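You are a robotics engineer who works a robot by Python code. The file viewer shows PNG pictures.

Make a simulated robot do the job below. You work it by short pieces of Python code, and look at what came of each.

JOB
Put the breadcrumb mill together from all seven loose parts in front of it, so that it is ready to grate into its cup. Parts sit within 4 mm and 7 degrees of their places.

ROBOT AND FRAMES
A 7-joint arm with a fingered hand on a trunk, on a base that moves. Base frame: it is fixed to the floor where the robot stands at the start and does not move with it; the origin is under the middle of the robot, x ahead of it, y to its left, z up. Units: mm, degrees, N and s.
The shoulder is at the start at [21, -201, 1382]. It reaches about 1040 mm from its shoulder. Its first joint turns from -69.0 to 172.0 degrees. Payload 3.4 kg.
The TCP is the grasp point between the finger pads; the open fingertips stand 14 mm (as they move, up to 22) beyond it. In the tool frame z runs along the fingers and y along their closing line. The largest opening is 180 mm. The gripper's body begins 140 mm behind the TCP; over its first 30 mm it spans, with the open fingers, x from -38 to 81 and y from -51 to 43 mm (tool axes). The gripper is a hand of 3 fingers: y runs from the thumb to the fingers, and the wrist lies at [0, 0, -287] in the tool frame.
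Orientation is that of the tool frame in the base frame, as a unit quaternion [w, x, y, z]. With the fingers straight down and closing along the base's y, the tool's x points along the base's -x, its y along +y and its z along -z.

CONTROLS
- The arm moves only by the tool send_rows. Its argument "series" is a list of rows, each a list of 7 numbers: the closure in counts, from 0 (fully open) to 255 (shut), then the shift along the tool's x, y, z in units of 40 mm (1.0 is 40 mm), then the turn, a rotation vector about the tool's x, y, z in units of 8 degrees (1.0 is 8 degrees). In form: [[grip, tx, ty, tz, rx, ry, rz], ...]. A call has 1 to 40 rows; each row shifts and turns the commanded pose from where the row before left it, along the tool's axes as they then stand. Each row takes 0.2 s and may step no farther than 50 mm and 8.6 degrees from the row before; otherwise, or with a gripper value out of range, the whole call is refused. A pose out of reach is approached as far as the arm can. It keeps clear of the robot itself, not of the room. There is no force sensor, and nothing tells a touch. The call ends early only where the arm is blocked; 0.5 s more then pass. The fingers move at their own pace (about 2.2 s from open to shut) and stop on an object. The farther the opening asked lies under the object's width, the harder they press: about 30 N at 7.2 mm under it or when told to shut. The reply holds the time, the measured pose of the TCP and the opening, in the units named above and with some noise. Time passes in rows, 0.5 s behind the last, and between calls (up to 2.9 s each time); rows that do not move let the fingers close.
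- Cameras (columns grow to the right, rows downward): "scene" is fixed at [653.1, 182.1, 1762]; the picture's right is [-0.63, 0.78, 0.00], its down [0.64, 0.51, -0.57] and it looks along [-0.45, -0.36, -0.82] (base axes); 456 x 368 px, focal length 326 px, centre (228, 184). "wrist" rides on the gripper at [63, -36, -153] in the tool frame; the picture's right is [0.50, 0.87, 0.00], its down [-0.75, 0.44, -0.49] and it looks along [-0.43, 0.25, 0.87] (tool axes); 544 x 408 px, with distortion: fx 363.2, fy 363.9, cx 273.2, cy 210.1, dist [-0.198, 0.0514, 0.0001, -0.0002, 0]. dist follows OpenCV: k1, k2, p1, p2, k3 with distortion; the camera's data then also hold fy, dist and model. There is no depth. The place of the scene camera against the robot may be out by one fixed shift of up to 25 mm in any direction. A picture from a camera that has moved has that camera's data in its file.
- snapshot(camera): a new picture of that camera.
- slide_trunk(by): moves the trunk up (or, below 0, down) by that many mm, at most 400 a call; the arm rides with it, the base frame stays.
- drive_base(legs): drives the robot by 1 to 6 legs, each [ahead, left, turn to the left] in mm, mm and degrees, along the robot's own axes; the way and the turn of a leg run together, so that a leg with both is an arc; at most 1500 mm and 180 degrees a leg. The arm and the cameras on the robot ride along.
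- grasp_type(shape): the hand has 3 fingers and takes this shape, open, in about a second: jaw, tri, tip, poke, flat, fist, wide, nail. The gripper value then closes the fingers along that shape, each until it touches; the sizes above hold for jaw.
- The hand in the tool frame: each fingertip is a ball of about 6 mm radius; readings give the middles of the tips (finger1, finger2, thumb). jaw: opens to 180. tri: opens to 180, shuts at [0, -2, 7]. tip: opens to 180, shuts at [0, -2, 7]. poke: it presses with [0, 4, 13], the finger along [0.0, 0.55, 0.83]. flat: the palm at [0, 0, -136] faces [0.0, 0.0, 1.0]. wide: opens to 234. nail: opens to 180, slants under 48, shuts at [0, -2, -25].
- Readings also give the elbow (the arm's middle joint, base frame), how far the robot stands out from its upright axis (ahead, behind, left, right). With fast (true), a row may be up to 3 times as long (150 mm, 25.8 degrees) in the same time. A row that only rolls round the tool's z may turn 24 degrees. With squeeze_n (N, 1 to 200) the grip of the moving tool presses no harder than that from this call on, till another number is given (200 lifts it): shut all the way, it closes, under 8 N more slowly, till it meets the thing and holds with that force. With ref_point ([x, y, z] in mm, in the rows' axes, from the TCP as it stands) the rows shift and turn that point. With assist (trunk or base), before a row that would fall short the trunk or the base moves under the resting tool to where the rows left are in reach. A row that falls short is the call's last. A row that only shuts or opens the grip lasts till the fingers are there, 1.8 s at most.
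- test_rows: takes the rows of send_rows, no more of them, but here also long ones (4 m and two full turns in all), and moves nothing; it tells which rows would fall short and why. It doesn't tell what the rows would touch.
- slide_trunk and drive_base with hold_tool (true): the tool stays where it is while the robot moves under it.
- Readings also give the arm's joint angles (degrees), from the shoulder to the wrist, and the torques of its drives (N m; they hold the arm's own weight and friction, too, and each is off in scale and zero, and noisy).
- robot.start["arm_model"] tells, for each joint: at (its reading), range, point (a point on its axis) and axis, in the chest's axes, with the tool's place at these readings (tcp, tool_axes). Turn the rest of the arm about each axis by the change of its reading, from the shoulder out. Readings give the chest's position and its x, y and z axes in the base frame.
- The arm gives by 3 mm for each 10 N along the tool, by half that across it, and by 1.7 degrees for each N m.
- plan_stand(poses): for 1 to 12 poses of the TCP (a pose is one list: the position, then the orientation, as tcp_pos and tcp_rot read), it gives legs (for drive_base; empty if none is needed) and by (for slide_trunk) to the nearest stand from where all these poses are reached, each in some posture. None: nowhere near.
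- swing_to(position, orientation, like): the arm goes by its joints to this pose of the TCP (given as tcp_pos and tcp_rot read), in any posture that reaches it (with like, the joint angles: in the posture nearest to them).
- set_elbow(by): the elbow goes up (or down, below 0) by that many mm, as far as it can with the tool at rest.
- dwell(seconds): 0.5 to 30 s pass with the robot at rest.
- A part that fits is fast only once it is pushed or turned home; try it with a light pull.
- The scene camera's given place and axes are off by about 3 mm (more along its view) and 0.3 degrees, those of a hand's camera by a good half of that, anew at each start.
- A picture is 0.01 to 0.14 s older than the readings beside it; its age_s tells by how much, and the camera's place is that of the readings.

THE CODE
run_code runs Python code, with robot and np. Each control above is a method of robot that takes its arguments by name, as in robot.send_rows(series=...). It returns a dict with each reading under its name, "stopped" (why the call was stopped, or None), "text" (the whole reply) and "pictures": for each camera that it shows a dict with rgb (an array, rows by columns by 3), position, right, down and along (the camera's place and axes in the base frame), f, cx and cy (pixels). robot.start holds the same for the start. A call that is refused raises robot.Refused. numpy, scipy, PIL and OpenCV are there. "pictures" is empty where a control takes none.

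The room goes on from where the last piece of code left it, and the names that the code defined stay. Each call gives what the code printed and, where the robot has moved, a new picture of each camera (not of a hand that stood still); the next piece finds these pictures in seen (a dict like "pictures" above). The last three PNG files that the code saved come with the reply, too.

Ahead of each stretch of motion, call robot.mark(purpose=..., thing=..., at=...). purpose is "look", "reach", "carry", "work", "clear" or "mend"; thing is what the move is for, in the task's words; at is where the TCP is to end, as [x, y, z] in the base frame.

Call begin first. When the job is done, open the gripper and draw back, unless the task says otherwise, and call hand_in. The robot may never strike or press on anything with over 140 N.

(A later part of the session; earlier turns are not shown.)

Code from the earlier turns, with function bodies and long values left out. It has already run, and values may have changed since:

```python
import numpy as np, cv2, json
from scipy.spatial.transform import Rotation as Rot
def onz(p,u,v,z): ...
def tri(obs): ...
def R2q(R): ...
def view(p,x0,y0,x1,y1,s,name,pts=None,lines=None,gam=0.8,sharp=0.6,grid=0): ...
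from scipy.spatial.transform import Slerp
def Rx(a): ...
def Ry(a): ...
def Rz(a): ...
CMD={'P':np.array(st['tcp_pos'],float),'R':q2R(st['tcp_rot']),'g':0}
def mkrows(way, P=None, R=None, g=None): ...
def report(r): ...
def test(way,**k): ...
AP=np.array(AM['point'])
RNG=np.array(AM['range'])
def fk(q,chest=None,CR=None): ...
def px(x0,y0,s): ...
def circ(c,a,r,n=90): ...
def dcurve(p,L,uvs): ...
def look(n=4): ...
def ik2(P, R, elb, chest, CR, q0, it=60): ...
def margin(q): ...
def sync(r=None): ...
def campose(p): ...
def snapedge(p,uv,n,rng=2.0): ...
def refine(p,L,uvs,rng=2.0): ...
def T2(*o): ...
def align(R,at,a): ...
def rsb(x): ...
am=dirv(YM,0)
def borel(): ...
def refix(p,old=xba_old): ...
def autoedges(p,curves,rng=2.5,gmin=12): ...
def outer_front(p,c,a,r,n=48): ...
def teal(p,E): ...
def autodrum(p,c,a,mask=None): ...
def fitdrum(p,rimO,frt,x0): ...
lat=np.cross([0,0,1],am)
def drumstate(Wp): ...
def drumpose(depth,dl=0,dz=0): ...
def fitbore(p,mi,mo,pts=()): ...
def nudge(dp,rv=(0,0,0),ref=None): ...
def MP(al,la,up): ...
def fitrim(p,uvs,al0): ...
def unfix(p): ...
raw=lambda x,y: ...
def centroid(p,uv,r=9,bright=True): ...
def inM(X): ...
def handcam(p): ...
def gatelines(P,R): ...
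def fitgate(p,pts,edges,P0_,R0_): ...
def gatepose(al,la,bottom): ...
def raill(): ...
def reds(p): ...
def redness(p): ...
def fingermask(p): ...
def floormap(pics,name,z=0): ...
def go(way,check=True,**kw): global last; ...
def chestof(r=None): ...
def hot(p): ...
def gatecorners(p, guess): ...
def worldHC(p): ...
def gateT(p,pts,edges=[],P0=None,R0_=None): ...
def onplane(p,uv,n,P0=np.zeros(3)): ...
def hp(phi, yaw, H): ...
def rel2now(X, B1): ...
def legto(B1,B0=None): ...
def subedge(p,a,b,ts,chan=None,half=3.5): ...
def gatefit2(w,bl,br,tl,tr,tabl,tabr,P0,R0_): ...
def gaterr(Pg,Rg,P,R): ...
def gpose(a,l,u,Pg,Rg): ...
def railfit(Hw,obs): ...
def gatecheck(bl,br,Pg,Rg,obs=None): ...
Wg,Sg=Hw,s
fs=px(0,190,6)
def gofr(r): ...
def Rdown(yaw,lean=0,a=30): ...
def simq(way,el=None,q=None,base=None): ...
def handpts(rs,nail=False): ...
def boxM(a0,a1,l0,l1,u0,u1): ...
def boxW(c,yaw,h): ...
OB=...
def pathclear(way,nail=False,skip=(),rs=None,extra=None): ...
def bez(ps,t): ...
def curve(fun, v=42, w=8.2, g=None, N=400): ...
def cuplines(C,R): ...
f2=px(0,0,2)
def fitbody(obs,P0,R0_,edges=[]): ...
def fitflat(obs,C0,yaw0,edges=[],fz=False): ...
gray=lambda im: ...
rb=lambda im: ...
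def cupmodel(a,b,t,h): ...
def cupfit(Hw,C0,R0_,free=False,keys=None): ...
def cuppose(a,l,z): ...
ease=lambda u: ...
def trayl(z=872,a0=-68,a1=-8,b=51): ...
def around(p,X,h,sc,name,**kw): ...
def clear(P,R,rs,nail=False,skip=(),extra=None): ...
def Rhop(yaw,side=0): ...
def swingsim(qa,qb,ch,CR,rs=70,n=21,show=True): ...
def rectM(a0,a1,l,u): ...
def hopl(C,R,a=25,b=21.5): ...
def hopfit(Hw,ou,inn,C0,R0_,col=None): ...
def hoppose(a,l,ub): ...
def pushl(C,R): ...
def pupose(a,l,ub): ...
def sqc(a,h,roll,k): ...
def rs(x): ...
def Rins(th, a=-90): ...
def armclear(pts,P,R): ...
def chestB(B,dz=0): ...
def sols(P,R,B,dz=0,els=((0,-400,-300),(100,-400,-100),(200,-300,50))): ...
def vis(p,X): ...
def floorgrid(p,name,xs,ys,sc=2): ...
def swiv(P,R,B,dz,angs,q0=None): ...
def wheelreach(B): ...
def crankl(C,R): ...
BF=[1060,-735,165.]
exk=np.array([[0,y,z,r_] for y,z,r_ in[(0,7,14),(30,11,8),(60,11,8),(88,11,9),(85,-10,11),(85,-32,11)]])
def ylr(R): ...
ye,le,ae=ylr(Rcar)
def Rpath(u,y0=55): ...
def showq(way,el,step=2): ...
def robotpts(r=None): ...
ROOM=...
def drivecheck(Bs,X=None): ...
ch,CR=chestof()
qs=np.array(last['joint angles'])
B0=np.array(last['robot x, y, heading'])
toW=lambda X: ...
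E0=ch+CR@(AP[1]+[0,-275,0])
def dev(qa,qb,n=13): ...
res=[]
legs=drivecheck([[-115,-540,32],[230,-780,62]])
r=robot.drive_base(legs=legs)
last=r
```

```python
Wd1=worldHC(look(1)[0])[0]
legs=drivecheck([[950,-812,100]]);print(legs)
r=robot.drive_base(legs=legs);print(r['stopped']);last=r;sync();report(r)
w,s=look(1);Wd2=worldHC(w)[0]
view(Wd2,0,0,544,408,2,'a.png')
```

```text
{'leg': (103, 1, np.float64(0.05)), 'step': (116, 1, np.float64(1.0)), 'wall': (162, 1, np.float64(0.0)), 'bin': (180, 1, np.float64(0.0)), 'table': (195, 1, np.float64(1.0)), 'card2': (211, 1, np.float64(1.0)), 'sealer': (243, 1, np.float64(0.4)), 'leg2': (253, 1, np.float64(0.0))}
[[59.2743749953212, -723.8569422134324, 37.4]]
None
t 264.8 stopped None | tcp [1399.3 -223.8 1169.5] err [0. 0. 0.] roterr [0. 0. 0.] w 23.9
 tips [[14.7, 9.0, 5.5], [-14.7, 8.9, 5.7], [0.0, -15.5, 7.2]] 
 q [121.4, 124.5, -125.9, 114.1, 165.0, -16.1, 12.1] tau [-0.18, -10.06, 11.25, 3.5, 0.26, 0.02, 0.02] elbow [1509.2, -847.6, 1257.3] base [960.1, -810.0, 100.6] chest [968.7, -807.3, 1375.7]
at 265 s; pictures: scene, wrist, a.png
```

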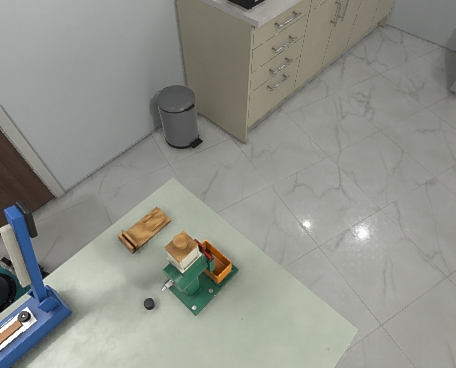

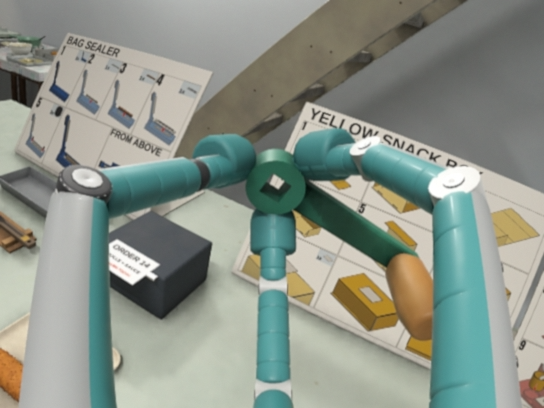

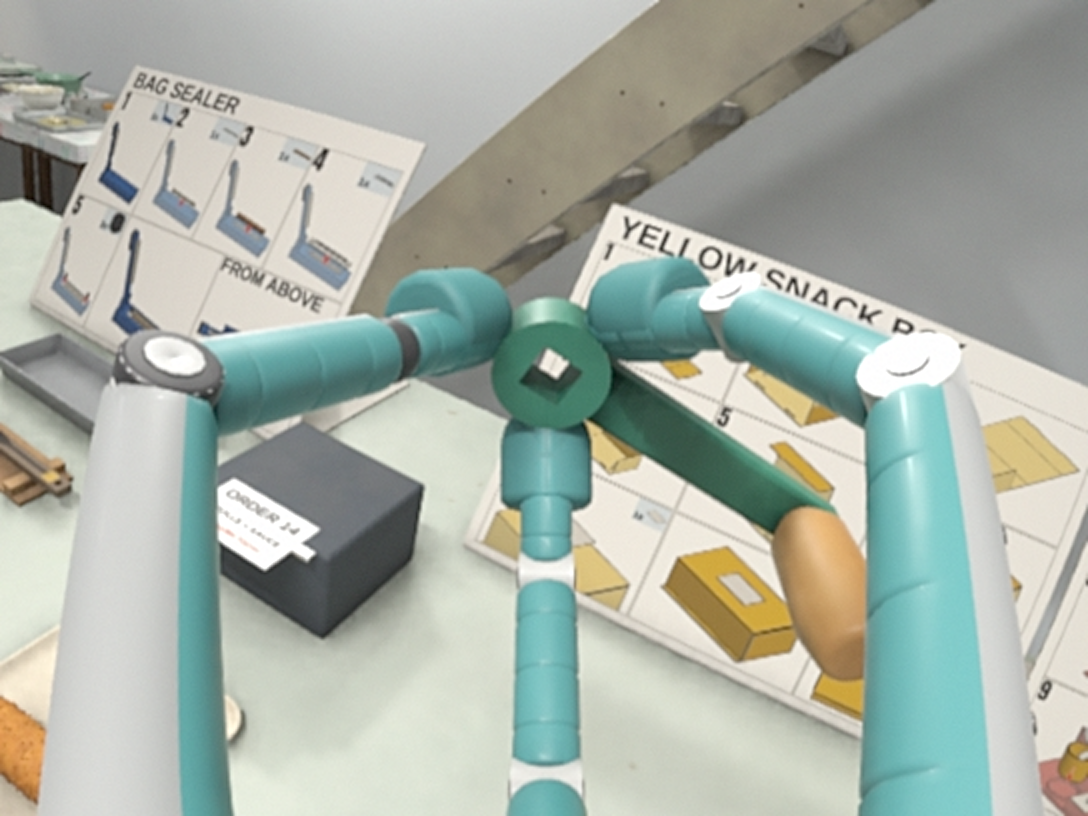

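```python
print('card1 TL',tri([(Wd1,77,34),(Wd2,*f2(137,66))]),'TR',tri([(Wd1,248,58),(Wd2,*f2(425,143))]),'BL',tri([(Wd1,59,159),(Wd2,*f2(29,303))]))
print('card2 TL',tri([(Wd1,315,73),(Wd2,*f2(613,204))]),'BL',onz(Wd2,*f2(464,545),862))
print('holder',tri([(Wd1,213,206),(Wd2,*f2(68,482))]))
print('lever bar',tri([(Wd1,38,165),(Sg,*fs(135,580))]))
ch,CR=chestof();qs=np.array(last['joint angles']);B0=np.array(last['robot x, y, heading'])
for X,dy,lean in [((620,-500,1230),12,65),((620,-510,1220),8,68),((610,-510,1220),15,68)]:
    Re=Rz(B0[2]-1.7)@Rdown(ye+dy,lean,163)
    for el in ((50,-550,1250),(80,-520,1200)):
        qe,e,pts=ik2(toW(X),Re,toW(el),ch,CR,np.array([0,60,10,105,105,-45,75.]),it=35)
        print(X,dy,lean,qe.round(),dev(qs,qe),swingsim(qs,qe,ch,CR,rs=17,show=False),'at the stand',(np.r_[BF[:2],0]+Rz(BF[2])@np.array(X)).round())
```

```text
card1 TL (array([ 697.71,  252.12, 1120.2 ]), [0.3, 0.3]) TR (array([1115.5 ,  218.51, 1125.62]), [2.1, 2.1]) BL (array([690.43, 100.11, 860.62]), [0.2, 0.2])
card2 TL (array([1300.07,  206.08, 1124.43]), [1.5, 1.5]) BL [1291.55   58.39  862.  ]
holder (array([1023.21,  -95.98,  877.45]), [1.9, 1.9])
lever bar (array([ 758.72, -301.79, 1039.13]), [1.6, 1.6])
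(620, -500, 1230) 12 65 [ -7.  68.  26. 109.  90. -50.  90.] (142, 0) ((231, 'table', np.float64(0.0)), 127, 1174) at the stand [ 591.  -92. 1230.]
(620, -500, 1230) 12 65 [  4.  57.  25. 109.  83. -62.  89.] (189, 0) ((231, 'table', np.float64(0.0)), 169, 1174) at the stand [ 591.  -92. 1230.]
(620, -510, 1220) 8 68 [-15.  67.  28. 111.  86. -42.  93.] (156, 0) ((221, 'card', np.float64(0.8)), 144, 1174) at the stand [ 593.  -82. 1220.]
(620, -510, 1220) 8 68 [ -2.  56.  27. 111.  79. -55.  91.] (208, 0) ((220, 'card', np.float64(0.8)), 191, 1174) at the stand [ 593.  -82. 1220.]
(610, -510, 1220) 15 68 [-12.  67.  30. 106. 100. -49.  79.] (158, 0) ((231, 'table', np.float64(0.0)), 140, 1174) at the stand [ 603.  -84. 1220.]
(610, -510, 1220) 15 68 [  0.  56.  29. 106.  90. -62.  80.] (207, 0) ((231, 'table', np.float64(0.0)), 185, 1174) at the stand [ 603.  -84. 1220.]
at 265 s; pictures: none, as the robot has not moved
```

```python
OB['card']=(np.array([903,160,990.]),Rz(-4.4)@Rx(-30),np.array([212,8,152.]));ROOM['card2']=(np.array([1700,100,990.]),Rz(-4.4)@Rx(-30),np.array([410,8,152.]))
OB['lever']=(np.array([718,-300,1090.]),Rz(-4.2)@Ry(-19.5),np.array([38,22,170.]))
Re=Rz(B0[2]-1.7)@Rdown(ye+12,65,163);Pe=toW([615,-505,1225])
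r=robot.swing_to(position=[float(x) for x in Pe],orientation=[float(x) for x in R2q(Re)],like=[-5,66,26,109,90,-50,90]);last=r;print(r['stopped']);sync();report(r)
legs=drivecheck([BF]);print(legs)
```

```text
None
t 271.7 stopped None | tcp [1343.7 -112.8 1225.2] err [0. 0. 0.] roterr [0. 0. 0.] w 23.8
 tips [[14.7, 9.0, 5.5], [-14.7, 8.9, 5.7], [0.3, -14.6, 6.1]] 
 q [82.0, 97.1, -80.0, 109.8, 112.3, -28.4, 83.7] tau [7.27, 2.46, 12.54, 0.03, -0.87, 0.87, 0.14] elbow [1534.9, -697.6, 1364.3] base [960.0, -810.0, 100.6] chest [968.6, -803.9, 1356.6]
{'step': (35, 1, np.float64(0.8)), 'knob': (77, 1, np.float64(1.0)), 'hopper': (100, 1, np.float64(1.0)), 'lever': (110, 1, np.float64(1.0)), 'collar': (136, 1, np.float64(1.0)), 'chute': (141, 1, np.float64(1.0)), 'card': (152, 1, np.float64(0.5)), 'barrel': (155, 1, np.float64(1.0))}
[[-13.62011488645219, -131.12532411940265, 64.4]]
at 272 s; pictures: scene, wrist
```

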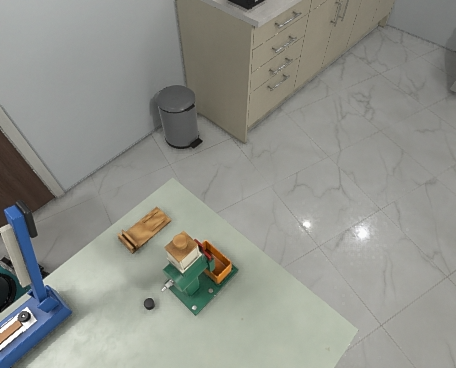

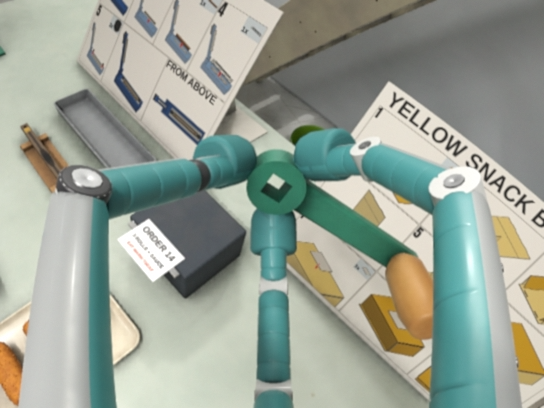

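```python
print(last['text'])
ch,CR=chestof();qs=np.array(last['joint angles']);P0_,R0_=fk(qs,ch,CR)[:2]
def track(q,P,R,dzs,ch,CR):
    for dz in dzs:
        for k in range(6):
            p,r_,pts,axs=fk(q,ch,CR)
            J=np.vstack([np.cross(axs,p-pts).T/300,axs.T]);n=np.linalg.svd(J)[2][-1]
            de=(np.cross(axs[:3],pts[3]-pts[:3]).T@n[:3])[2]
            st=np.clip(dz/6/de,-0.25,0.25) if abs(de)>1e-6 else 0
            q=q+np.degrees(n*st)
            for it in range(3):
                p,r_,pts,axs=fk(q,ch,CR);J=np.vstack([np.cross(axs,p-pts).T/300,axs.T])
                q=q+np.degrees(np.linalg.pinv(J,1e-4)@np.r_[(P-p)/300,Rot.from_matrix(R@r_.T).as_rotvec()])
        print(q.round(),fk(q,ch,CR)[2][3].round())
    return q
q_=track(qs,P0_,R0_,[-20]*7,ch,CR)
```

```text
time: 271.7
tcp_pos: [1343.7, -112.8, 1225.2]
tcp_rot: [-0.507, 0.5, 0.679, 0.178]
width: 23.8
shape: jaw
fingertips: [[14.7, 9.0, 5.5], [-14.7, 8.9, 5.7], [0.3, -14.6, 6.1]]
joint angles: [82.0, 97.1, -80.0, 109.8, 112.3, -28.4, 83.7]
joint torques: [7.27, 2.46, 12.54, 0.03, -0.87, 0.87, 0.14]
elbow: [1534.9, -697.6, 1364.3]
trunk travel left (down, up): [-481.0, 62.0]
robot x, y, heading: [960.0, -810.0, 100.6]
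stands out: [636.0, 287.0, 264.0, 663.0]
chest position: [968.6, -803.9, 1356.6]
chest axes: [[-0.1847, 0.9828, -0.0046], [-0.9828, -0.1846, 0.0067], [0.0057, 0.0058, 1.0]]
[ 107.   97. -103.  110.  108.  -31.   86.] [1536. -693. 1344.]
[ 128.   99. -121.  110.  104.  -34.   88.] [1535. -692. 1324.]
[ 143.  101. -134.  110.  101.  -38.   89.] [1532. -691. 1303.]
[ 153.  103. -141.  111.   98.  -41.   90.] [1529. -688. 1283.]
[ 161.  106. -146.  111.   95.  -45.   90.] [1523. -684. 1262.]
[ 167.  109. -149.  111.   93.  -48.   91.] [1517. -679. 1242.]
[ 172.  112. -151.  111.   90.  -52.   91.] [1508. -673. 1222.]
at 272 s; pictures: none, as the robot has not moved
```

```python
BF=[1035,-745,155.]
B0=np.array(last['robot x, y, heading']);Rrel=Rz(B0[2]-BF[2])
Pst=np.r_[BF[:2],0]+Rz(BF[2]-B0[2])@(CMD['P']-np.r_[B0[:2],0]);Rst=Rrel.T@CMD['R'];print(Pst,ylr(Rst),ylr(Rins(-17)))
def approach(Pst,Rst,Pend,Rend):
    sl_=Slerp([0,1],Rot.from_matrix([Rst,Rend]))
    return curve(lambda u:(bez([Pst,[600,-85,Pst[2]+10],MP(175,0,150),Pend],u),sl_(u**1.3).as_matrix()),v=36,w=7)
wy=approach(Pst,Rst,MP(158,0,0),Rins(-17))
wyN=[dict(P=rel2now(w_['P'],BF),R=Rrel@w_['R'],n=1) for w_ in wy]
print(len(wy),test(wyN+[dict(P=rel2now(MP(104,0,0),BF),R=Rrel@Rins(-17),n=2),dict(P=rel2now(MP(104,0,0),BF),R=Rrel@Rins(-80),n=4)]))
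legs=drivecheck([BF]);print(legs)
r=robot.drive_base(legs=legs);print(r['stopped']);last=r;sync();report(r)
```

```text
[ 691.47  -27.16 1225.2 ] (np.float64(178.6875228439033), np.float64(65.01357857796064), np.float64(162.97832200607533)) (np.float64(176.3169667934651), np.float64(90.0), np.float64(163.0))
8 every row is in reach
fingertips at the last pose, as now bent (base frame): [[1242.0, -13.0, 1004.0], [1217.0, -29.0, 999.0], [1226.0, -23.0, 1025.0]]
{'step': (27, 1, np.float64(0.9)), 'card': (147, 1, np.float64(0.6)), 'knob': (163, 1, np.float64(1.0)), 'lever': (165, 1, np.float64(1.0)), 'table': (175, 1, np.float64(1.0)), 'hopper': (180, 1, np.float64(1.0)), 'card2': (187, 1, np.float64(0.25)), 'collar': (207, 1, np.float64(1.0))}
[[5.6000340964332205, -102.9231893381236, 54.400000000000006]]
None
t 275.6 stopped None | tcp [ 675.1  -35.6 1225.2] err [0. 0. 0.] roterr [0. 0. 0.] w 23.8
 tips [[14.7, 9.0, 5.5], [-14.7, 8.9, 5.7], [0.3, -14.6, 6.1]] 
 q [82.0, 97.1, -80.0, 109.8, 112.2, -28.4, 83.8] tau [8.13, 2.79, 12.25, -0.2, -0.78, 0.81, 0.01] elbow [1263.1, -206.6, 1364.3] base [1036.1, -747.1, 156.2] chest [1033.8, -735.6, 1357.8]
at 276 s; pictures: scene, wrist
```

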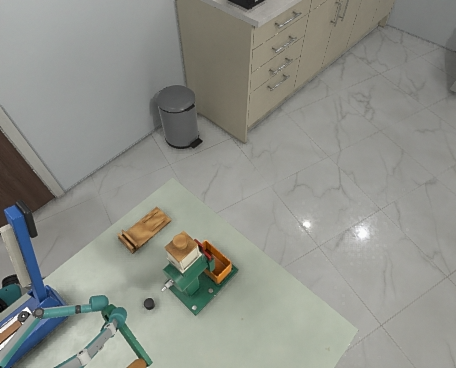

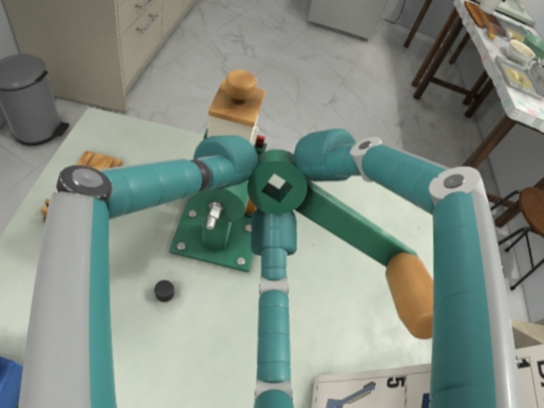

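```python
OB.pop('handle',None);OB['cap']=boxW([599.4,-121,868],0,[11,11,8])
w,s=look(3);Hw,Pc,Rc=worldHC(w)
print('bolts',inM(onz(Hw,182,246,870.3)),inM(onz(Hw,241,261,870.3)),'cap',onz(Hw,164.5,291,876))
Pa,Ra=CMD['P'].copy(),CMD['R'].copy();Rend=Rins(-17);sl_=Slerp([0,1],Rot.from_matrix([Ra,Rend]));Pend=MP(168,0,8)
way=curve(lambda u:(bez([Pa,[560,-95,1262],[555,-85,1215],MP(160,0,110),Pend],u),sl_(np.clip((u-.25)/.75,0,1)**1.2).as_matrix()),v=28,w=6)
print(len(way),pathclear(way,rs=17,extra=exk));showq(way,[1130,-230,1150],1)
```

```text
bolts [[  77.68  -44.69 -139.96]] [[  78.17   45.62 -139.96]] cap [ 603.8  -119.42  876.  ]
12 {'shaft': (29, 11), 'knob': (50, 5), 'barrel': (57, 9), 'hopper': (58, 6), 'holder': (64, 11)}
[ 652.  -47. 1232.] [-0.91  0.   -0.42] [ 85.  95. -83. 109. 108. -28.  88.] [1249. -198. 1362.] [ 913.  -48. 1353.]
[ 629.  -58. 1236.] [-0.91  0.   -0.42] [ 88.  92. -86. 110. 102. -27.  95.] [1234. -191. 1359.] [ 890.  -59. 1357.]
[ 606.  -69. 1235.] [-0.91  0.   -0.42] [ 86.  90. -85. 111.  96. -26. 101.] [1216. -185. 1358.] [ 866.  -70. 1356.]
[ 586.  -78. 1222.] [-0.92  0.01 -0.39] [ 78.  88. -81. 111.  88. -20. 107.] [1205. -181. 1353.] [ 851.  -81. 1333.]
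[ 582.  -81. 1197.] [-0.95  0.02 -0.33] [ 67.  87. -78. 111.  77.  -9. 115.] [1205. -182. 1345.] [ 853.  -86. 1290.]
[ 586.  -80. 1171.] [-0.96  0.03 -0.27] [ 15.  85. -30. 110.  63.  -3. 123.] [1211. -186. 1314.] [ 862.  -87. 1249.]
[ 592.  -78. 1146.] [-0.97  0.03 -0.22] [  1.  79. -20. 107.  44.   2. 136.] [1217. -194. 1277.] [ 872.  -88. 1209.]
[ 599.  -77. 1120.] [-0.98  0.04 -0.18] [ -4.  74. -16. 104.  35.   6. 140.] [1221. -207. 1239.] [ 882.  -88. 1171.]
[ 606.  -75. 1095.] [-0.99  0.05 -0.13] [ -6.  68. -15. 100.  30.  10. 140.] [1224. -221. 1207.] [ 891.  -88. 1133.]
[ 613.  -74. 1070.] [-0.99  0.05 -0.09] [ -7.  65. -15.  97.  30.  14. 136.] [1223. -233. 1183.] [ 898.  -89. 1095.]
[ 618.  -73. 1044.] [-1.    0.06 -0.04] [ -6.  62. -18.  94.  36.  19. 129.] [1219. -239. 1169.] [ 904.  -90. 1057.]
[ 621.  -73. 1018.] [-1.    0.06  0.  ] [ -3.  61. -24.  91.  41.  25. 122.] [1211. -241. 1160.] [ 907.  -92. 1018.]
at 276 s; pictures: none, as the robot has not moved
```

```python
def pinvtrack(q,poses,ch,CR,show=1):
    for i,(P,R,g) in enumerate(poses):
        for it in range(25):
            p,r_,pts,axs=fk(q,ch,CR);J=np.vstack([np.cross(axs,p-pts).T/300,axs.T])
            e=np.r_[(P-p)/300,Rot.from_matrix(R@r_.T).as_rotvec()];dq=J.T@np.linalg.solve(J@J.T+1e-4*np.eye(6),e)
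            dq*=min(1,0.03/max(np.abs(dq).max(),1e-9));q=q+np.degrees(dq)
        if show and (i%show==0 or i==len(poses)-1): print(P.round(),q.round(),pts[3].round())
    return q
ch,CR=chestof();qs=np.array(last['joint angles'])
R1=Rz(4)@Ra
P1=np.array([578,-80,1200.])
w1=curve(lambda u:(bez([Pa,[590,-80,1240],P1],u),Ra),v=30)
print(pathclear(w1,rs=17,extra=exk))
q1=pinvtrack(qs,mkrows(w1)[1],ch,CR)
print('elbow down');q2=track(q1,P1,Ra,[-40]*6,ch,CR)
w2=curve(lambda u:(bez([P1,MP(150,0,110),Pend],u),sl_(u**1.3).as_matrix()),v=30,w=6)
q3=pinvtrack(q2,mkrows(w2,P1,Ra)[1],ch,CR)
```

```text
{'knob': (56, 3), 'hopper': (78, 3), 'lever': (111, 3), 'collar': (113, 3), 'chute': (118, 3)}
[ 649.  -49. 1229.] [ 81.  94. -80. 110. 108. -27.  88.] [1247. -197. 1363.]
[ 622.  -62. 1229.] [ 80.  92. -80. 111. 100. -26.  96.] [1229. -189. 1360.]
[ 596.  -74. 1222.] [ 79.  88. -81. 111.  92. -24. 104.] [1209. -183. 1355.]
[ 578.  -80. 1200.] [ 78.  86. -82. 110.  87. -21. 108.] [1193. -178. 1349.]
elbow down
[ 29.  82. -29. 110.  84. -28. 107.] [1193. -181. 1310.]
[ 17.  75. -12. 110.  81. -35. 105.] [1187. -188. 1267.]
[ 15.  68.  -4. 109.  78. -43. 103.] [1175. -197. 1226.]
[ 16.  61.   2. 109.  74. -51. 100.] [1155. -211. 1186.]
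[ 18.  53.   7. 109.  70. -60.  97.] [1127. -230. 1147.]
[ 21.  42.  13. 109.  65. -71.  92.] [1081. -257. 1108.]
[ 586.  -78. 1174.] [ 17.  40.  16. 109.  66. -67.  89.] [1094. -274. 1089.]
[ 593.  -76. 1149.] [ 12.  37.  19. 109.  67. -63.  84.] [1105. -295. 1069.]
[ 599.  -75. 1123.] [  9.  33.  22. 108.  69. -59.  78.] [1114. -318. 1051.]
[ 605.  -74. 1097.] [  6.  30.  24. 106.  72. -55.  70.] [1120. -340. 1036.]
[ 611.  -73. 1071.] [  4.  27.  26. 104.  78. -52.  61.] [1124. -361. 1023.]
[ 616.  -73. 1045.] [  3.  24.  28. 100.  85. -50.  51.] [1122. -380. 1013.]
[ 621.  -73. 1018.] [  3.  20.  31.  95.  92. -50.  39.] [1114. -397. 1005.]
at 276 s; pictures: none, as the robot has not moved
```

```python
r=go(w1)
if last['joint angles'][1]<89.5:
    r=robot.set_elbow(by=-160);last=r;print(r['stopped']);report(r)
```

```text
t 277.1 stopped None | tcp [ 578.8  -80.5 1200.4] err [ 0.8 -0.5  0.4] roterr [-0.08 -0.1  -0.09] w 23.8
 tips [[14.7, 9.0, 5.5], [-14.7, 8.9, 5.7], [0.3, -14.6, 6.1]] 
 q [76.3, 85.7, -82.1, 110.8, 82.5, -20.0, 111.6] tau [11.22, 4.82, 11.94, 0.95, -1.13, 1.02, 0.11] elbow [1193.8, -180.1, 1358.7] base [1036.0, -747.0, 156.2] chest [1034.0, -734.0, 1365.8]
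None
t 280.1 stopped None | tcp [ 578.2  -79.7 1200. ] err [0.2 0.3 0. ] roterr [-0.21 -0.07  0.13] w 23.8
 tips [[14.7, 9.0, 5.5], [-14.7, 8.9, 5.7], [0.3, -14.6, 6.1]] 
 q [76.6, 85.7, -81.6, 110.8, 83.2, -20.7, 111.2] tau [11.25, 4.13, 12.25, -0.29, -1.02, 0.98, 0.06] elbow [1194.5, -179.6, 1352.3] base [1036.1, -747.1, 156.2] chest [1033.5, -734.3, 1359.2]
at 280 s; pictures: scene, wrist
```

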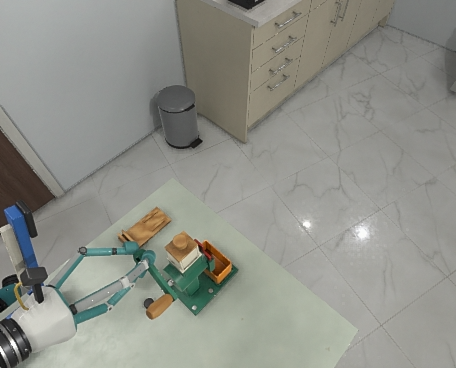

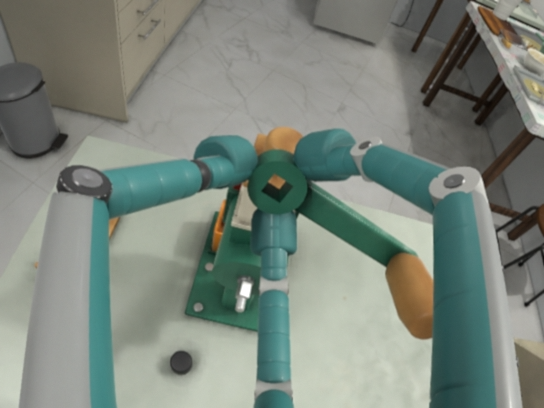

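```python
print(r['text'][:300])
ch,CR=chestof();qs=np.array(last['joint angles']);Pa,Ra=CMD['P'].copy(),CMD['R'].copy()
for Pe,Re in ((MP(185,0,60),Rdown(176.3,80,163)),(MP(175,0,20),Rins(-17))):
  for el in ([1180,-260,1130],[1200,-230,1180]):
    qe,e,pts=ik2(Pe,Re,np.array(el,float),ch,CR,np.array([5,45,10,97,110,-35,45.]),it=40)
    print(qe.round(),pts[3].round(),dev(qs,qe),swingsim(qs,qe,ch,CR,rs=17,show=False))
print('rows, hand pitched')
Rm=Rdown(178,55,163)
w2=curve(lambda u:(bez([Pa,MP(140,0,110),MP(160,0,30)],u),Slerp([0,1],Rot.from_matrix([Ra,Rm]))(u).as_matrix()),v=30,w=6)
q3=pinvtrack(qs,mkrows(w2)[1],ch,CR)
```

```text
time: 280.1
tcp_pos: [578.2, -79.7, 1200.0]
tcp_rot: [-0.531, 0.126, 0.834, -0.081]
width: 23.8
shape: jaw
fingertips: [[14.7, 9.0, 5.5], [-14.7, 8.9, 5.7], [0.3, -14.6, 6.1]]
joint angles: [76.6, 85.7, -81.6, 110.8, 83.2, -20.7, 111.2]
joint torques: [11.25, 4.13, 12.25, -0.29, -1.02, 0.98, 0.06]
e
[-13.  51.  14. 108.  91. -24.  69.] [1237. -281. 1122.] (131, 0) ((39, 'knob', np.float64(0.8)), 130, 1070)
[-17.  62.   9. 108. 104. -13.  64.] [1250. -244. 1184.] (99, 0) ((39, 'knob', np.float64(0.2)), 100, 1070)
[ -8.  50.   9.  93. 140. -24.  18.] [1218. -279. 1115.] (128, 0) ((22, 'shaft', np.float64(0.9500000000000001)), 128, 1030)
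[ -8.  56.   3.  90. 159. -23.   3.] [1220. -255. 1145.] (111, 0) ((25, 'shaft', np.float64(0.9500000000000001)), 111, 1030)
rows, hand pitched
[ 583.  -77. 1173.] [ 75.  86. -83. 109.  85. -19. 109.] [1192. -177. 1347.]
[ 588.  -75. 1147.] [ 74.  85. -84. 109.  83. -18. 110.] [1191. -177. 1344.]
[ 594.  -74. 1120.] [ 72.  85. -86. 108.  81. -17. 111.] [1190. -176. 1341.]
[ 600.  -73. 1093.] [ 70.  85. -87. 108.  78. -16. 112.] [1187. -176. 1338.]
[ 606.  -73. 1067.] [ 69.  84. -88. 107.  75. -15. 114.] [1185. -176. 1334.]
[ 613.  -73. 1040.] [ 67.  83. -90. 106.  72. -14. 117.] [1182. -175. 1329.]
at 280 s; pictures: none, as the robot has not moved
```

```python
def limtrack(q,poses,ch,CR,show=1):
    lo,hi=np.array(RNG)[:,0],np.array(RNG)[:,1]
    for i,(P,R,g) in enumerate(poses):
        for it in range(60):
            p,r_,pts,axs=fk(q,ch,CR);J=np.vstack([np.cross(axs,p-pts).T/300,axs.T])
            e=np.r_[(P-p)/300,Rot.from_matrix(R@r_.T).as_rotvec()];free=np.ones(7)
            for k in range(3):
                Jf=J*free;dq=Jf.T@np.linalg.solve(Jf@Jf.T+1e-5*np.eye(6),e)
                bad=((q>=hi-.01)&(dq>0))|((q<=lo+.01)&(dq<0))
                if not bad.any():break
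                free[bad]=0
            dq*=min(1,0.04/max(np.abs(dq).max(),1e-9));q=np.clip(q+np.degrees(dq),lo,hi)
        if show and (i%show==0 or i==len(poses)-1): print(P.round(),q.round(),pts[3].round(),'e',(np.linalg.norm(e)*300).round(1))
    return q
y0,l0,a0=ylr(Ra);print(y0,l0,a0)
for bump in (12,22):
    Pend=MP(168,0,8)
    w2=curve(lambda u:(bez([Pa,MP(160,10,130),MP(185,10,40),Pend],u),Rdown(y0%360+(176.32-y0%360)*u+bump*np.sin(np.pi*u)**0.9,l0+(90-l0)*min(1,u*1.25),163)),v=26,w=6)
    print(bump,len(w2),pathclear(w2,rs=17,extra=exk),test(w2).split('\n')[0])
    q3=limtrack(qs,mkrows(w2)[1],ch,CR)
```

```text
179.8552584997767 65.04710847387753 162.962290635768
12 8 {'shaft': (29, 7), 'knob': (54, 0), 'barrel': (61, 7), 'holder': (64, 7), 'hopper': (66, 1)} every row is in reach
[ 590.  -75. 1179.] [ 74.  86. -80. 105. 116. -18.  76.] [1197. -178. 1350.] e 0.0
[ 600.  -71. 1156.] [ 69.  86. -76.  97. 147. -22.  44.] [1194. -177. 1345.] e 0.0
[ 609.  -69. 1132.] [ 51.  84. -61.  90. 164. -28.  23.] [1189. -177. 1329.] e 0.0
[ 617.  -67. 1108.] [ 19.  79. -28.  86. 164. -32.  17.] [1194. -184. 1286.] e 0.0
[ 623.  -67. 1083.] [  8.  73. -15.  83. 164. -35.  12.] [1197. -196. 1244.] e 0.0
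[ 626.  -68. 1058.] [  2.  66.  -8.  81. 164. -36.   6.] [1199. -215. 1200.] e 0.0
[ 626.  -70. 1034.] [ -2.  60.  -3.  82. 164. -32.   1.] [1204. -235. 1165.] e 0.0
[ 621.  -73. 1018.] [ -5.  57.  -1.  86. 164. -24.  -2.] [1210. -251. 1145.] e 0.0
22 10 {'shaft': (29, 9), 'knob': (53, 0), 'barrel': (59, 6), 'hopper': (62, 2), 'holder': (64, 9)} every row is in reach
[ 585.  -77. 1187.] [ 76.  86. -79. 104. 116. -22.  77.] [1192. -177. 1350.] e 0.0
[ 594.  -73. 1170.] [ 71.  84. -75.  95. 141. -29.  49.] [1184. -175. 1345.] e 0.0
[ 603.  -70. 1148.] [ 66.  82. -72.  85. 158. -38.  29.] [1171. -172. 1334.] e 0.0
[ 612.  -68. 1124.] [ 51.  79. -58.  77. 164. -46.  18.] [1160. -173. 1308.] e 0.0
[ 619.  -67. 1100.] [ 36.  74. -41.  72. 164. -51.  14.] [1156. -179. 1271.] e 0.0
[ 624.  -67. 1074.] [ 23.  70. -28.  70. 164. -52.   9.] [1160. -191. 1235.] e 0.0
[ 626.  -68. 1053.] [ 12.  65. -16.  72. 164. -48.   5.] [1172. -207. 1200.] e 0.0
[ 626.  -70. 1037.] [  5.  62.  -9.  76. 164. -42.   2.] [1186. -223. 1175.] e 0.0
[ 624.  -72. 1026.] [ -1.  59.  -4.  81. 164. -33.   0.] [1200. -237. 1160.] e 0.0
[ 621.  -73. 1018.] [ -5.  57.  -1.  86. 164. -24.  -2.] [1210. -251. 1145.] e 0.0
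at 280 s; pictures: scene, wrist
```

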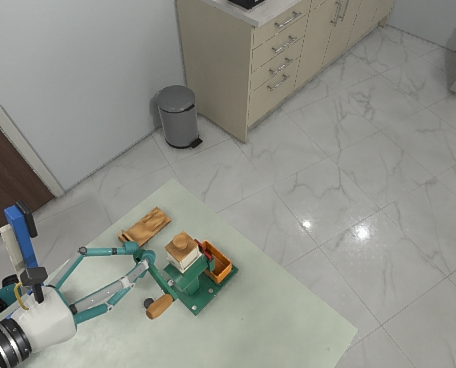

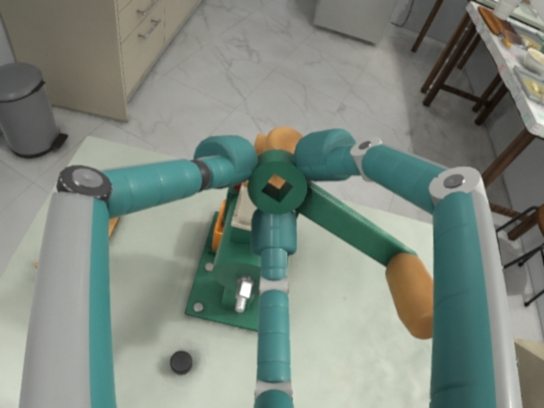

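```python
import inspect
print(len(w2)); 
for w in w2: print({k:(np.round(v,1) if k=='P' else (np.round(ylr(v),1) if k=='R' else v)) for k,v in w.items()})
print(CMD)
```

```text
10
{'P': array([ 585.5,  -76.6, 1186.6]), 'R': array([-174.7,   67.3,  163. ]), 'n': 1}
{'P': array([ 593.9,  -73.2, 1169.6]), 'R': array([-169.4,   70. ,  163. ]), 'n': 1}
{'P': array([ 603.1,  -70.2, 1148.3]), 'R': array([-164.4,   73.2,  163. ]), 'n': 1}
{'P': array([ 611.9,  -68. , 1124.2]), 'R': array([-160.9,   76.8,  163. ]), 'n': 1}
{'P': array([ 619. ,  -66.9, 1099.6]), 'R': array([-159.9,   80.5,  163. ]), 'n': 1}
{'P': array([ 624.3,  -67. , 1074.4]), 'R': array([-161.8,   84.5,  163. ]), 'n': 1}
{'P': array([ 626.4,  -68.1, 1052.9]), 'R': array([-166.4,   88.2,  163. ]), 'n': 1}
{'P': array([ 626. ,  -69.7, 1037.5]), 'R': array([-171.8,   90. ,  163. ]), 'n': 1}
{'P': array([ 623.9,  -71.5, 1026. ]), 'R': array([-177.7,   90. ,  163. ]), 'n': 1}
{'P': array([ 620.8,  -73.3, 1018.3]), 'R': array([176.3,  90. , 163. ]), 'n': 1}
{'P': array([ 578.,  -80., 1200.]), 'R': array([[-0.4 ,  0.13, -0.91],
       [ 0.29,  0.96,  0.  ],
       [ 0.87, -0.27, -0.42]]), 'g': 238}
at 280 s; pictures: none, as the robot has not moved
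```

```python
robot.mark(purpose='carry',thing='crank',at=[round(float(x)) for x in MP(105,0,0)])
r=go(w2)
_=look(1);w,s=look(3)
print(inM(np.array(r['tcp_pos'])))
view(w,0,0,544,408,2,'w.png')
view(s,0,0,456,368,2,'s.png')
```

```text
t 283.0 stopped None | tcp [ 621.1  -74.9 1018.1] err [ 0.34 -1.58 -0.16] roterr [-0.01 -0.22  0.03] w 24.2
 tips [[14.7, 9.0, 5.5], [-14.7, 8.9, 5.7], [0.3, -14.6, 6.1]] 
 q [-5.0, 54.9, 0.3, 87.3, 159.8, -23.3, 0.6] tau [8.39, 17.22, 9.91, 5.77, 0.5, -0.07, 0.06] elbow [1208.9, -260.9, 1145.0] base [1036.1, -747.1, 156.2] chest [1034.6, -735.5, 1366.9]
[[168.45  -1.56   7.84]]
at 283 s; pictures: scene, wrist, w.png, s.png
```

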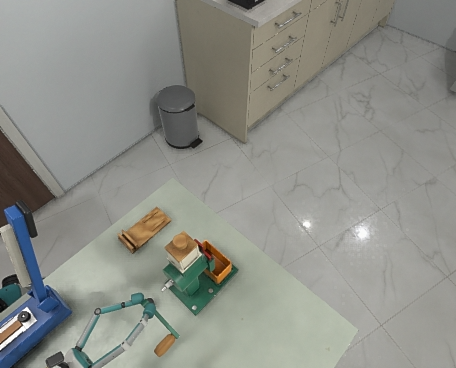

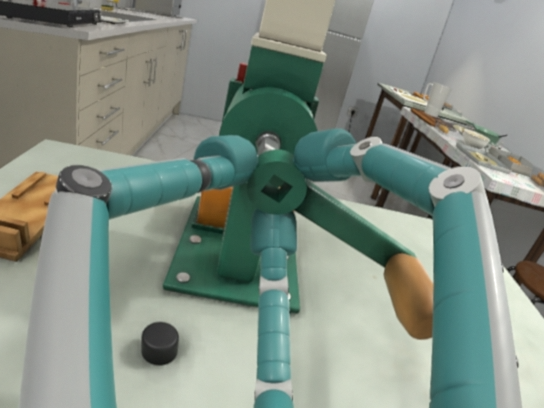

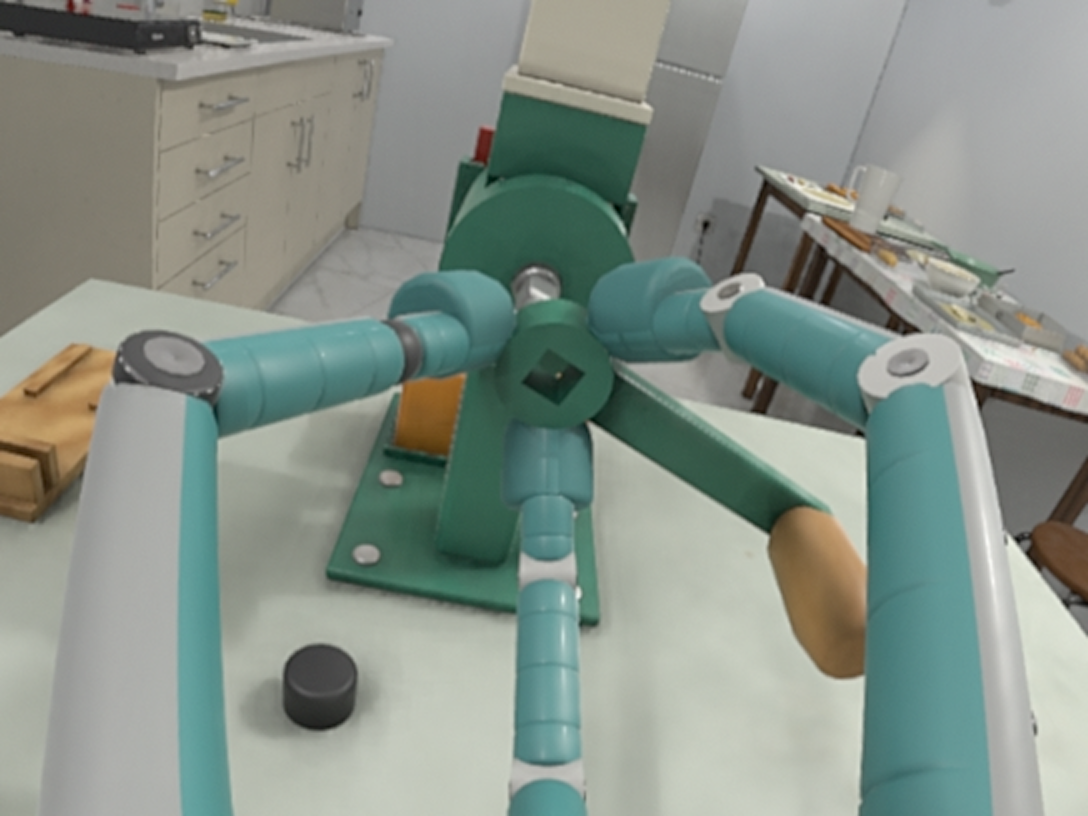

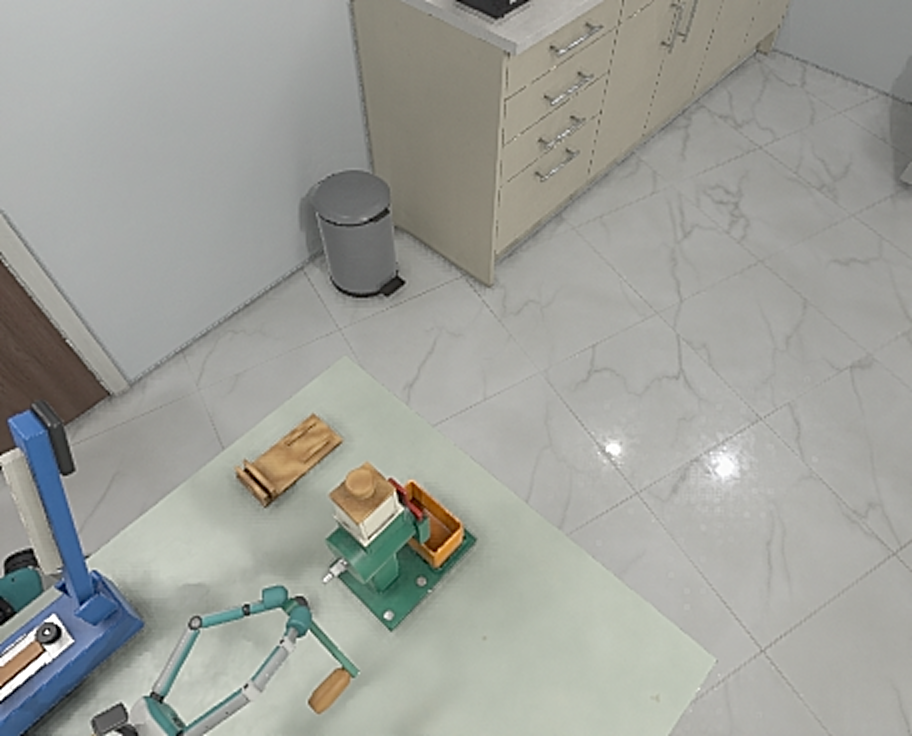

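```python
wA=w;sA=s
Hw,Pc,Rc=worldHC(wA)
print(inM(Pc),ylr(Rc),inM(Hw['position']))
view(Hw,235,115,315,225,9,'a.png',gam=0.6)
def sq(al,th,h=4.8,la=0,up=0):
    d=lat*np.cos(np.radians(th))+np.array([0,0,1.])*np.sin(np.radians(th));e=np.cross(am,d)
    return np.array([MP(al,la,up)+h*(a*d+b*e) for a,b in[(1,1),(1,-1),(-1,-1),(-1,1),(1,1)]])
L=[circ(MP(86,0,0),am,8),circ(MP(90.5,0,0),am,8),sq(104.5,-17),circ(MP(118,0,0),am,3.7),circ(MP(86,0,0),am,33)]
Rk=np.c_[Rc[:,1],Rc[:,0],-Rc[:,2]]
L+=crankl(Pc,Rk)
view(Hw,235,115,315,225,9,'b.png',lines=L,gam=0.6)
view(Hw,200,70,450,350,4,'c.png',lines=L,gam=0.7)
```

```text
[[168.02  -1.31   6.83]] (np.float64(176.3178786999011), np.float64(89.8015982312356), np.float64(162.9925884658152)) [[319.96 -17.95  78.56]]
at 283 s; pictures: a.png, b.png, c.png
```

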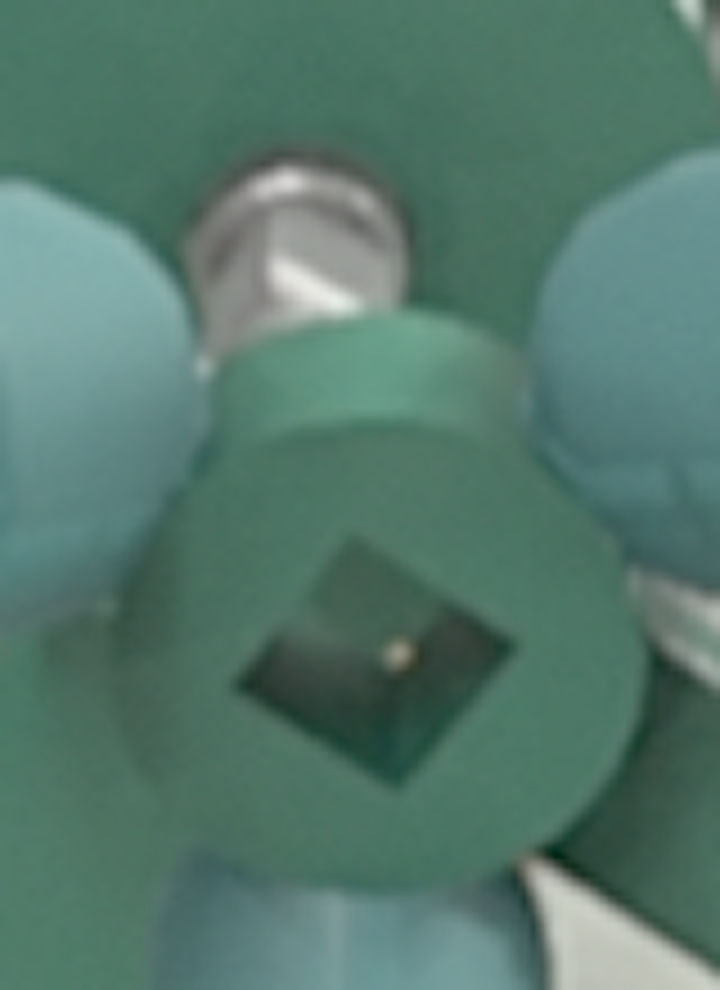

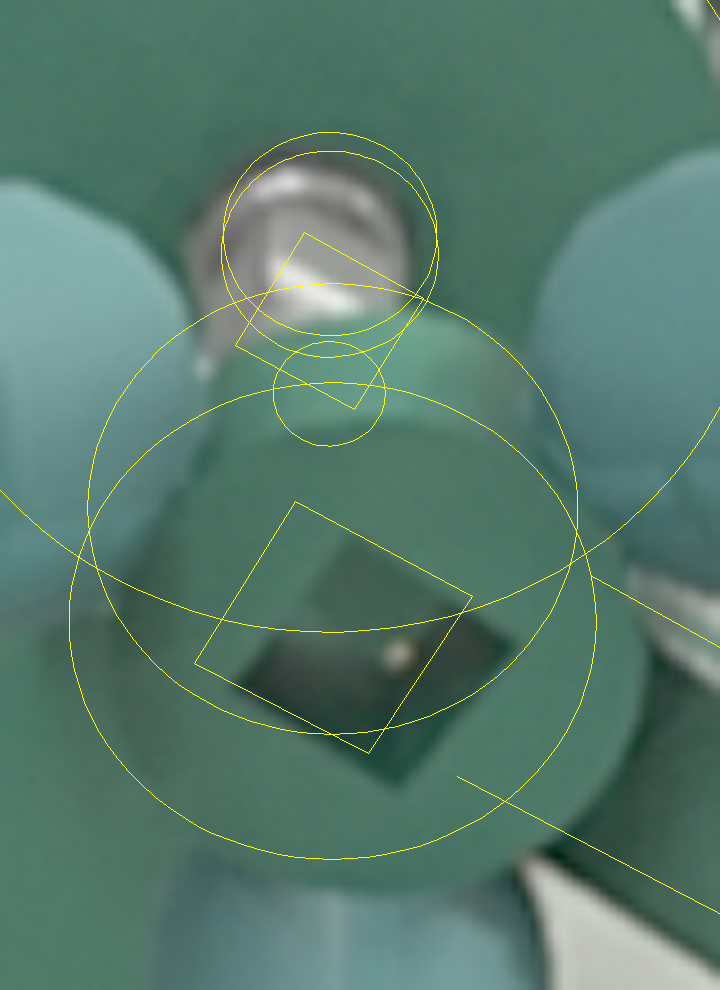

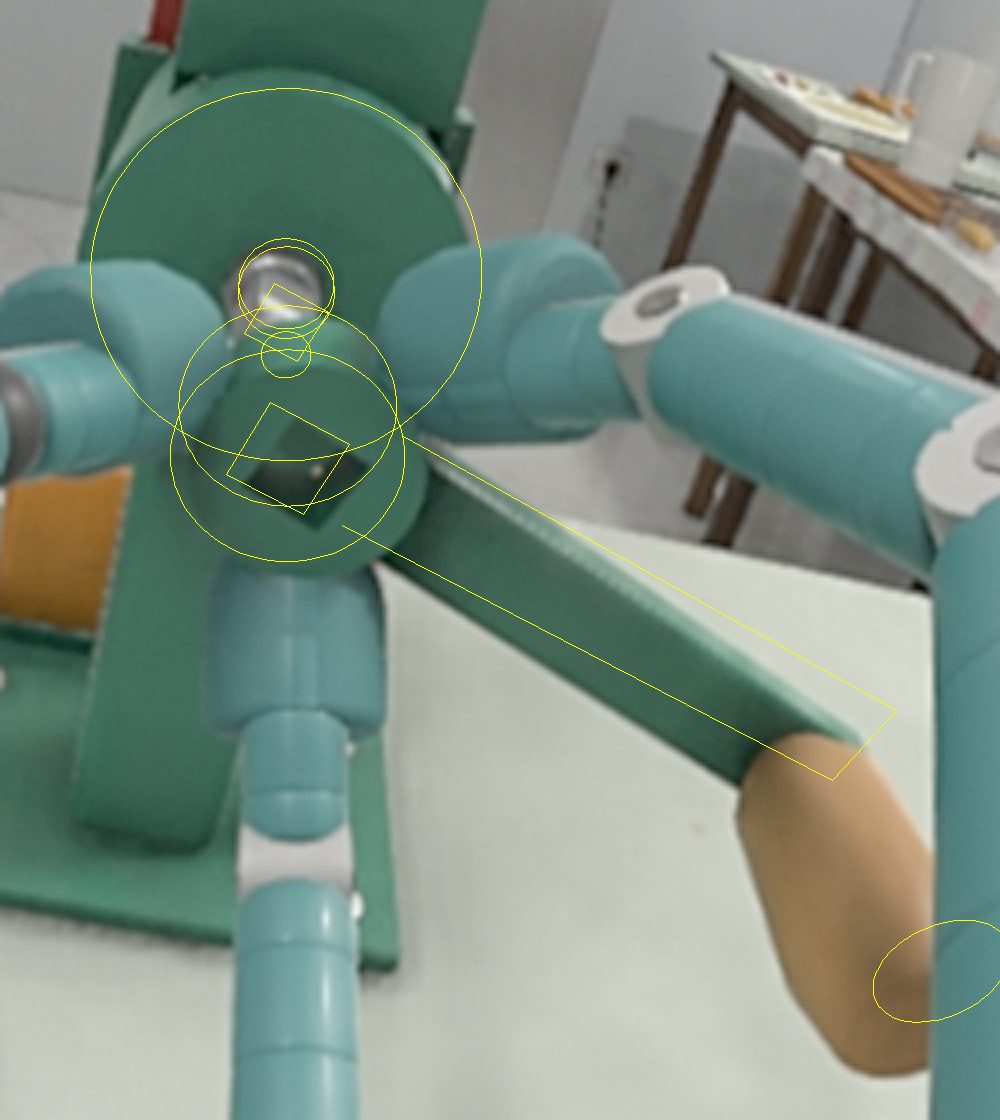

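```python
m=px(235,115,9)
print(m(353,535))
view(Hw,290,165,440,345,6,'a.png',gam=0.7)
view(Hw,215,80,330,160,9,'b.png',gam=0.7)
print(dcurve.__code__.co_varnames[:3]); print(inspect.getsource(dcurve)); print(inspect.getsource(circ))
around(sA,MP(160,40,0),45,10,'c.png',lines=L)
```

```text
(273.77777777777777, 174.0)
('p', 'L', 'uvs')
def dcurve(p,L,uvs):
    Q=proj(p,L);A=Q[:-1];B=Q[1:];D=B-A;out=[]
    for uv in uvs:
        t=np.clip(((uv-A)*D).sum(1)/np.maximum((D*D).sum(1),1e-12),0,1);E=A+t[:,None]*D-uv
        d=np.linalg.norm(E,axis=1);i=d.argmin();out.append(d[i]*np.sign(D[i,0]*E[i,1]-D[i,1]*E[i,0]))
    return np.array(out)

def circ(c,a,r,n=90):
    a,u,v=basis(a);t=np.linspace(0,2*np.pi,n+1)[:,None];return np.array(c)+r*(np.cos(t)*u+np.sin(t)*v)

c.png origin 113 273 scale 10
at 283 s; pictures: a.png, b.png, c.png
```

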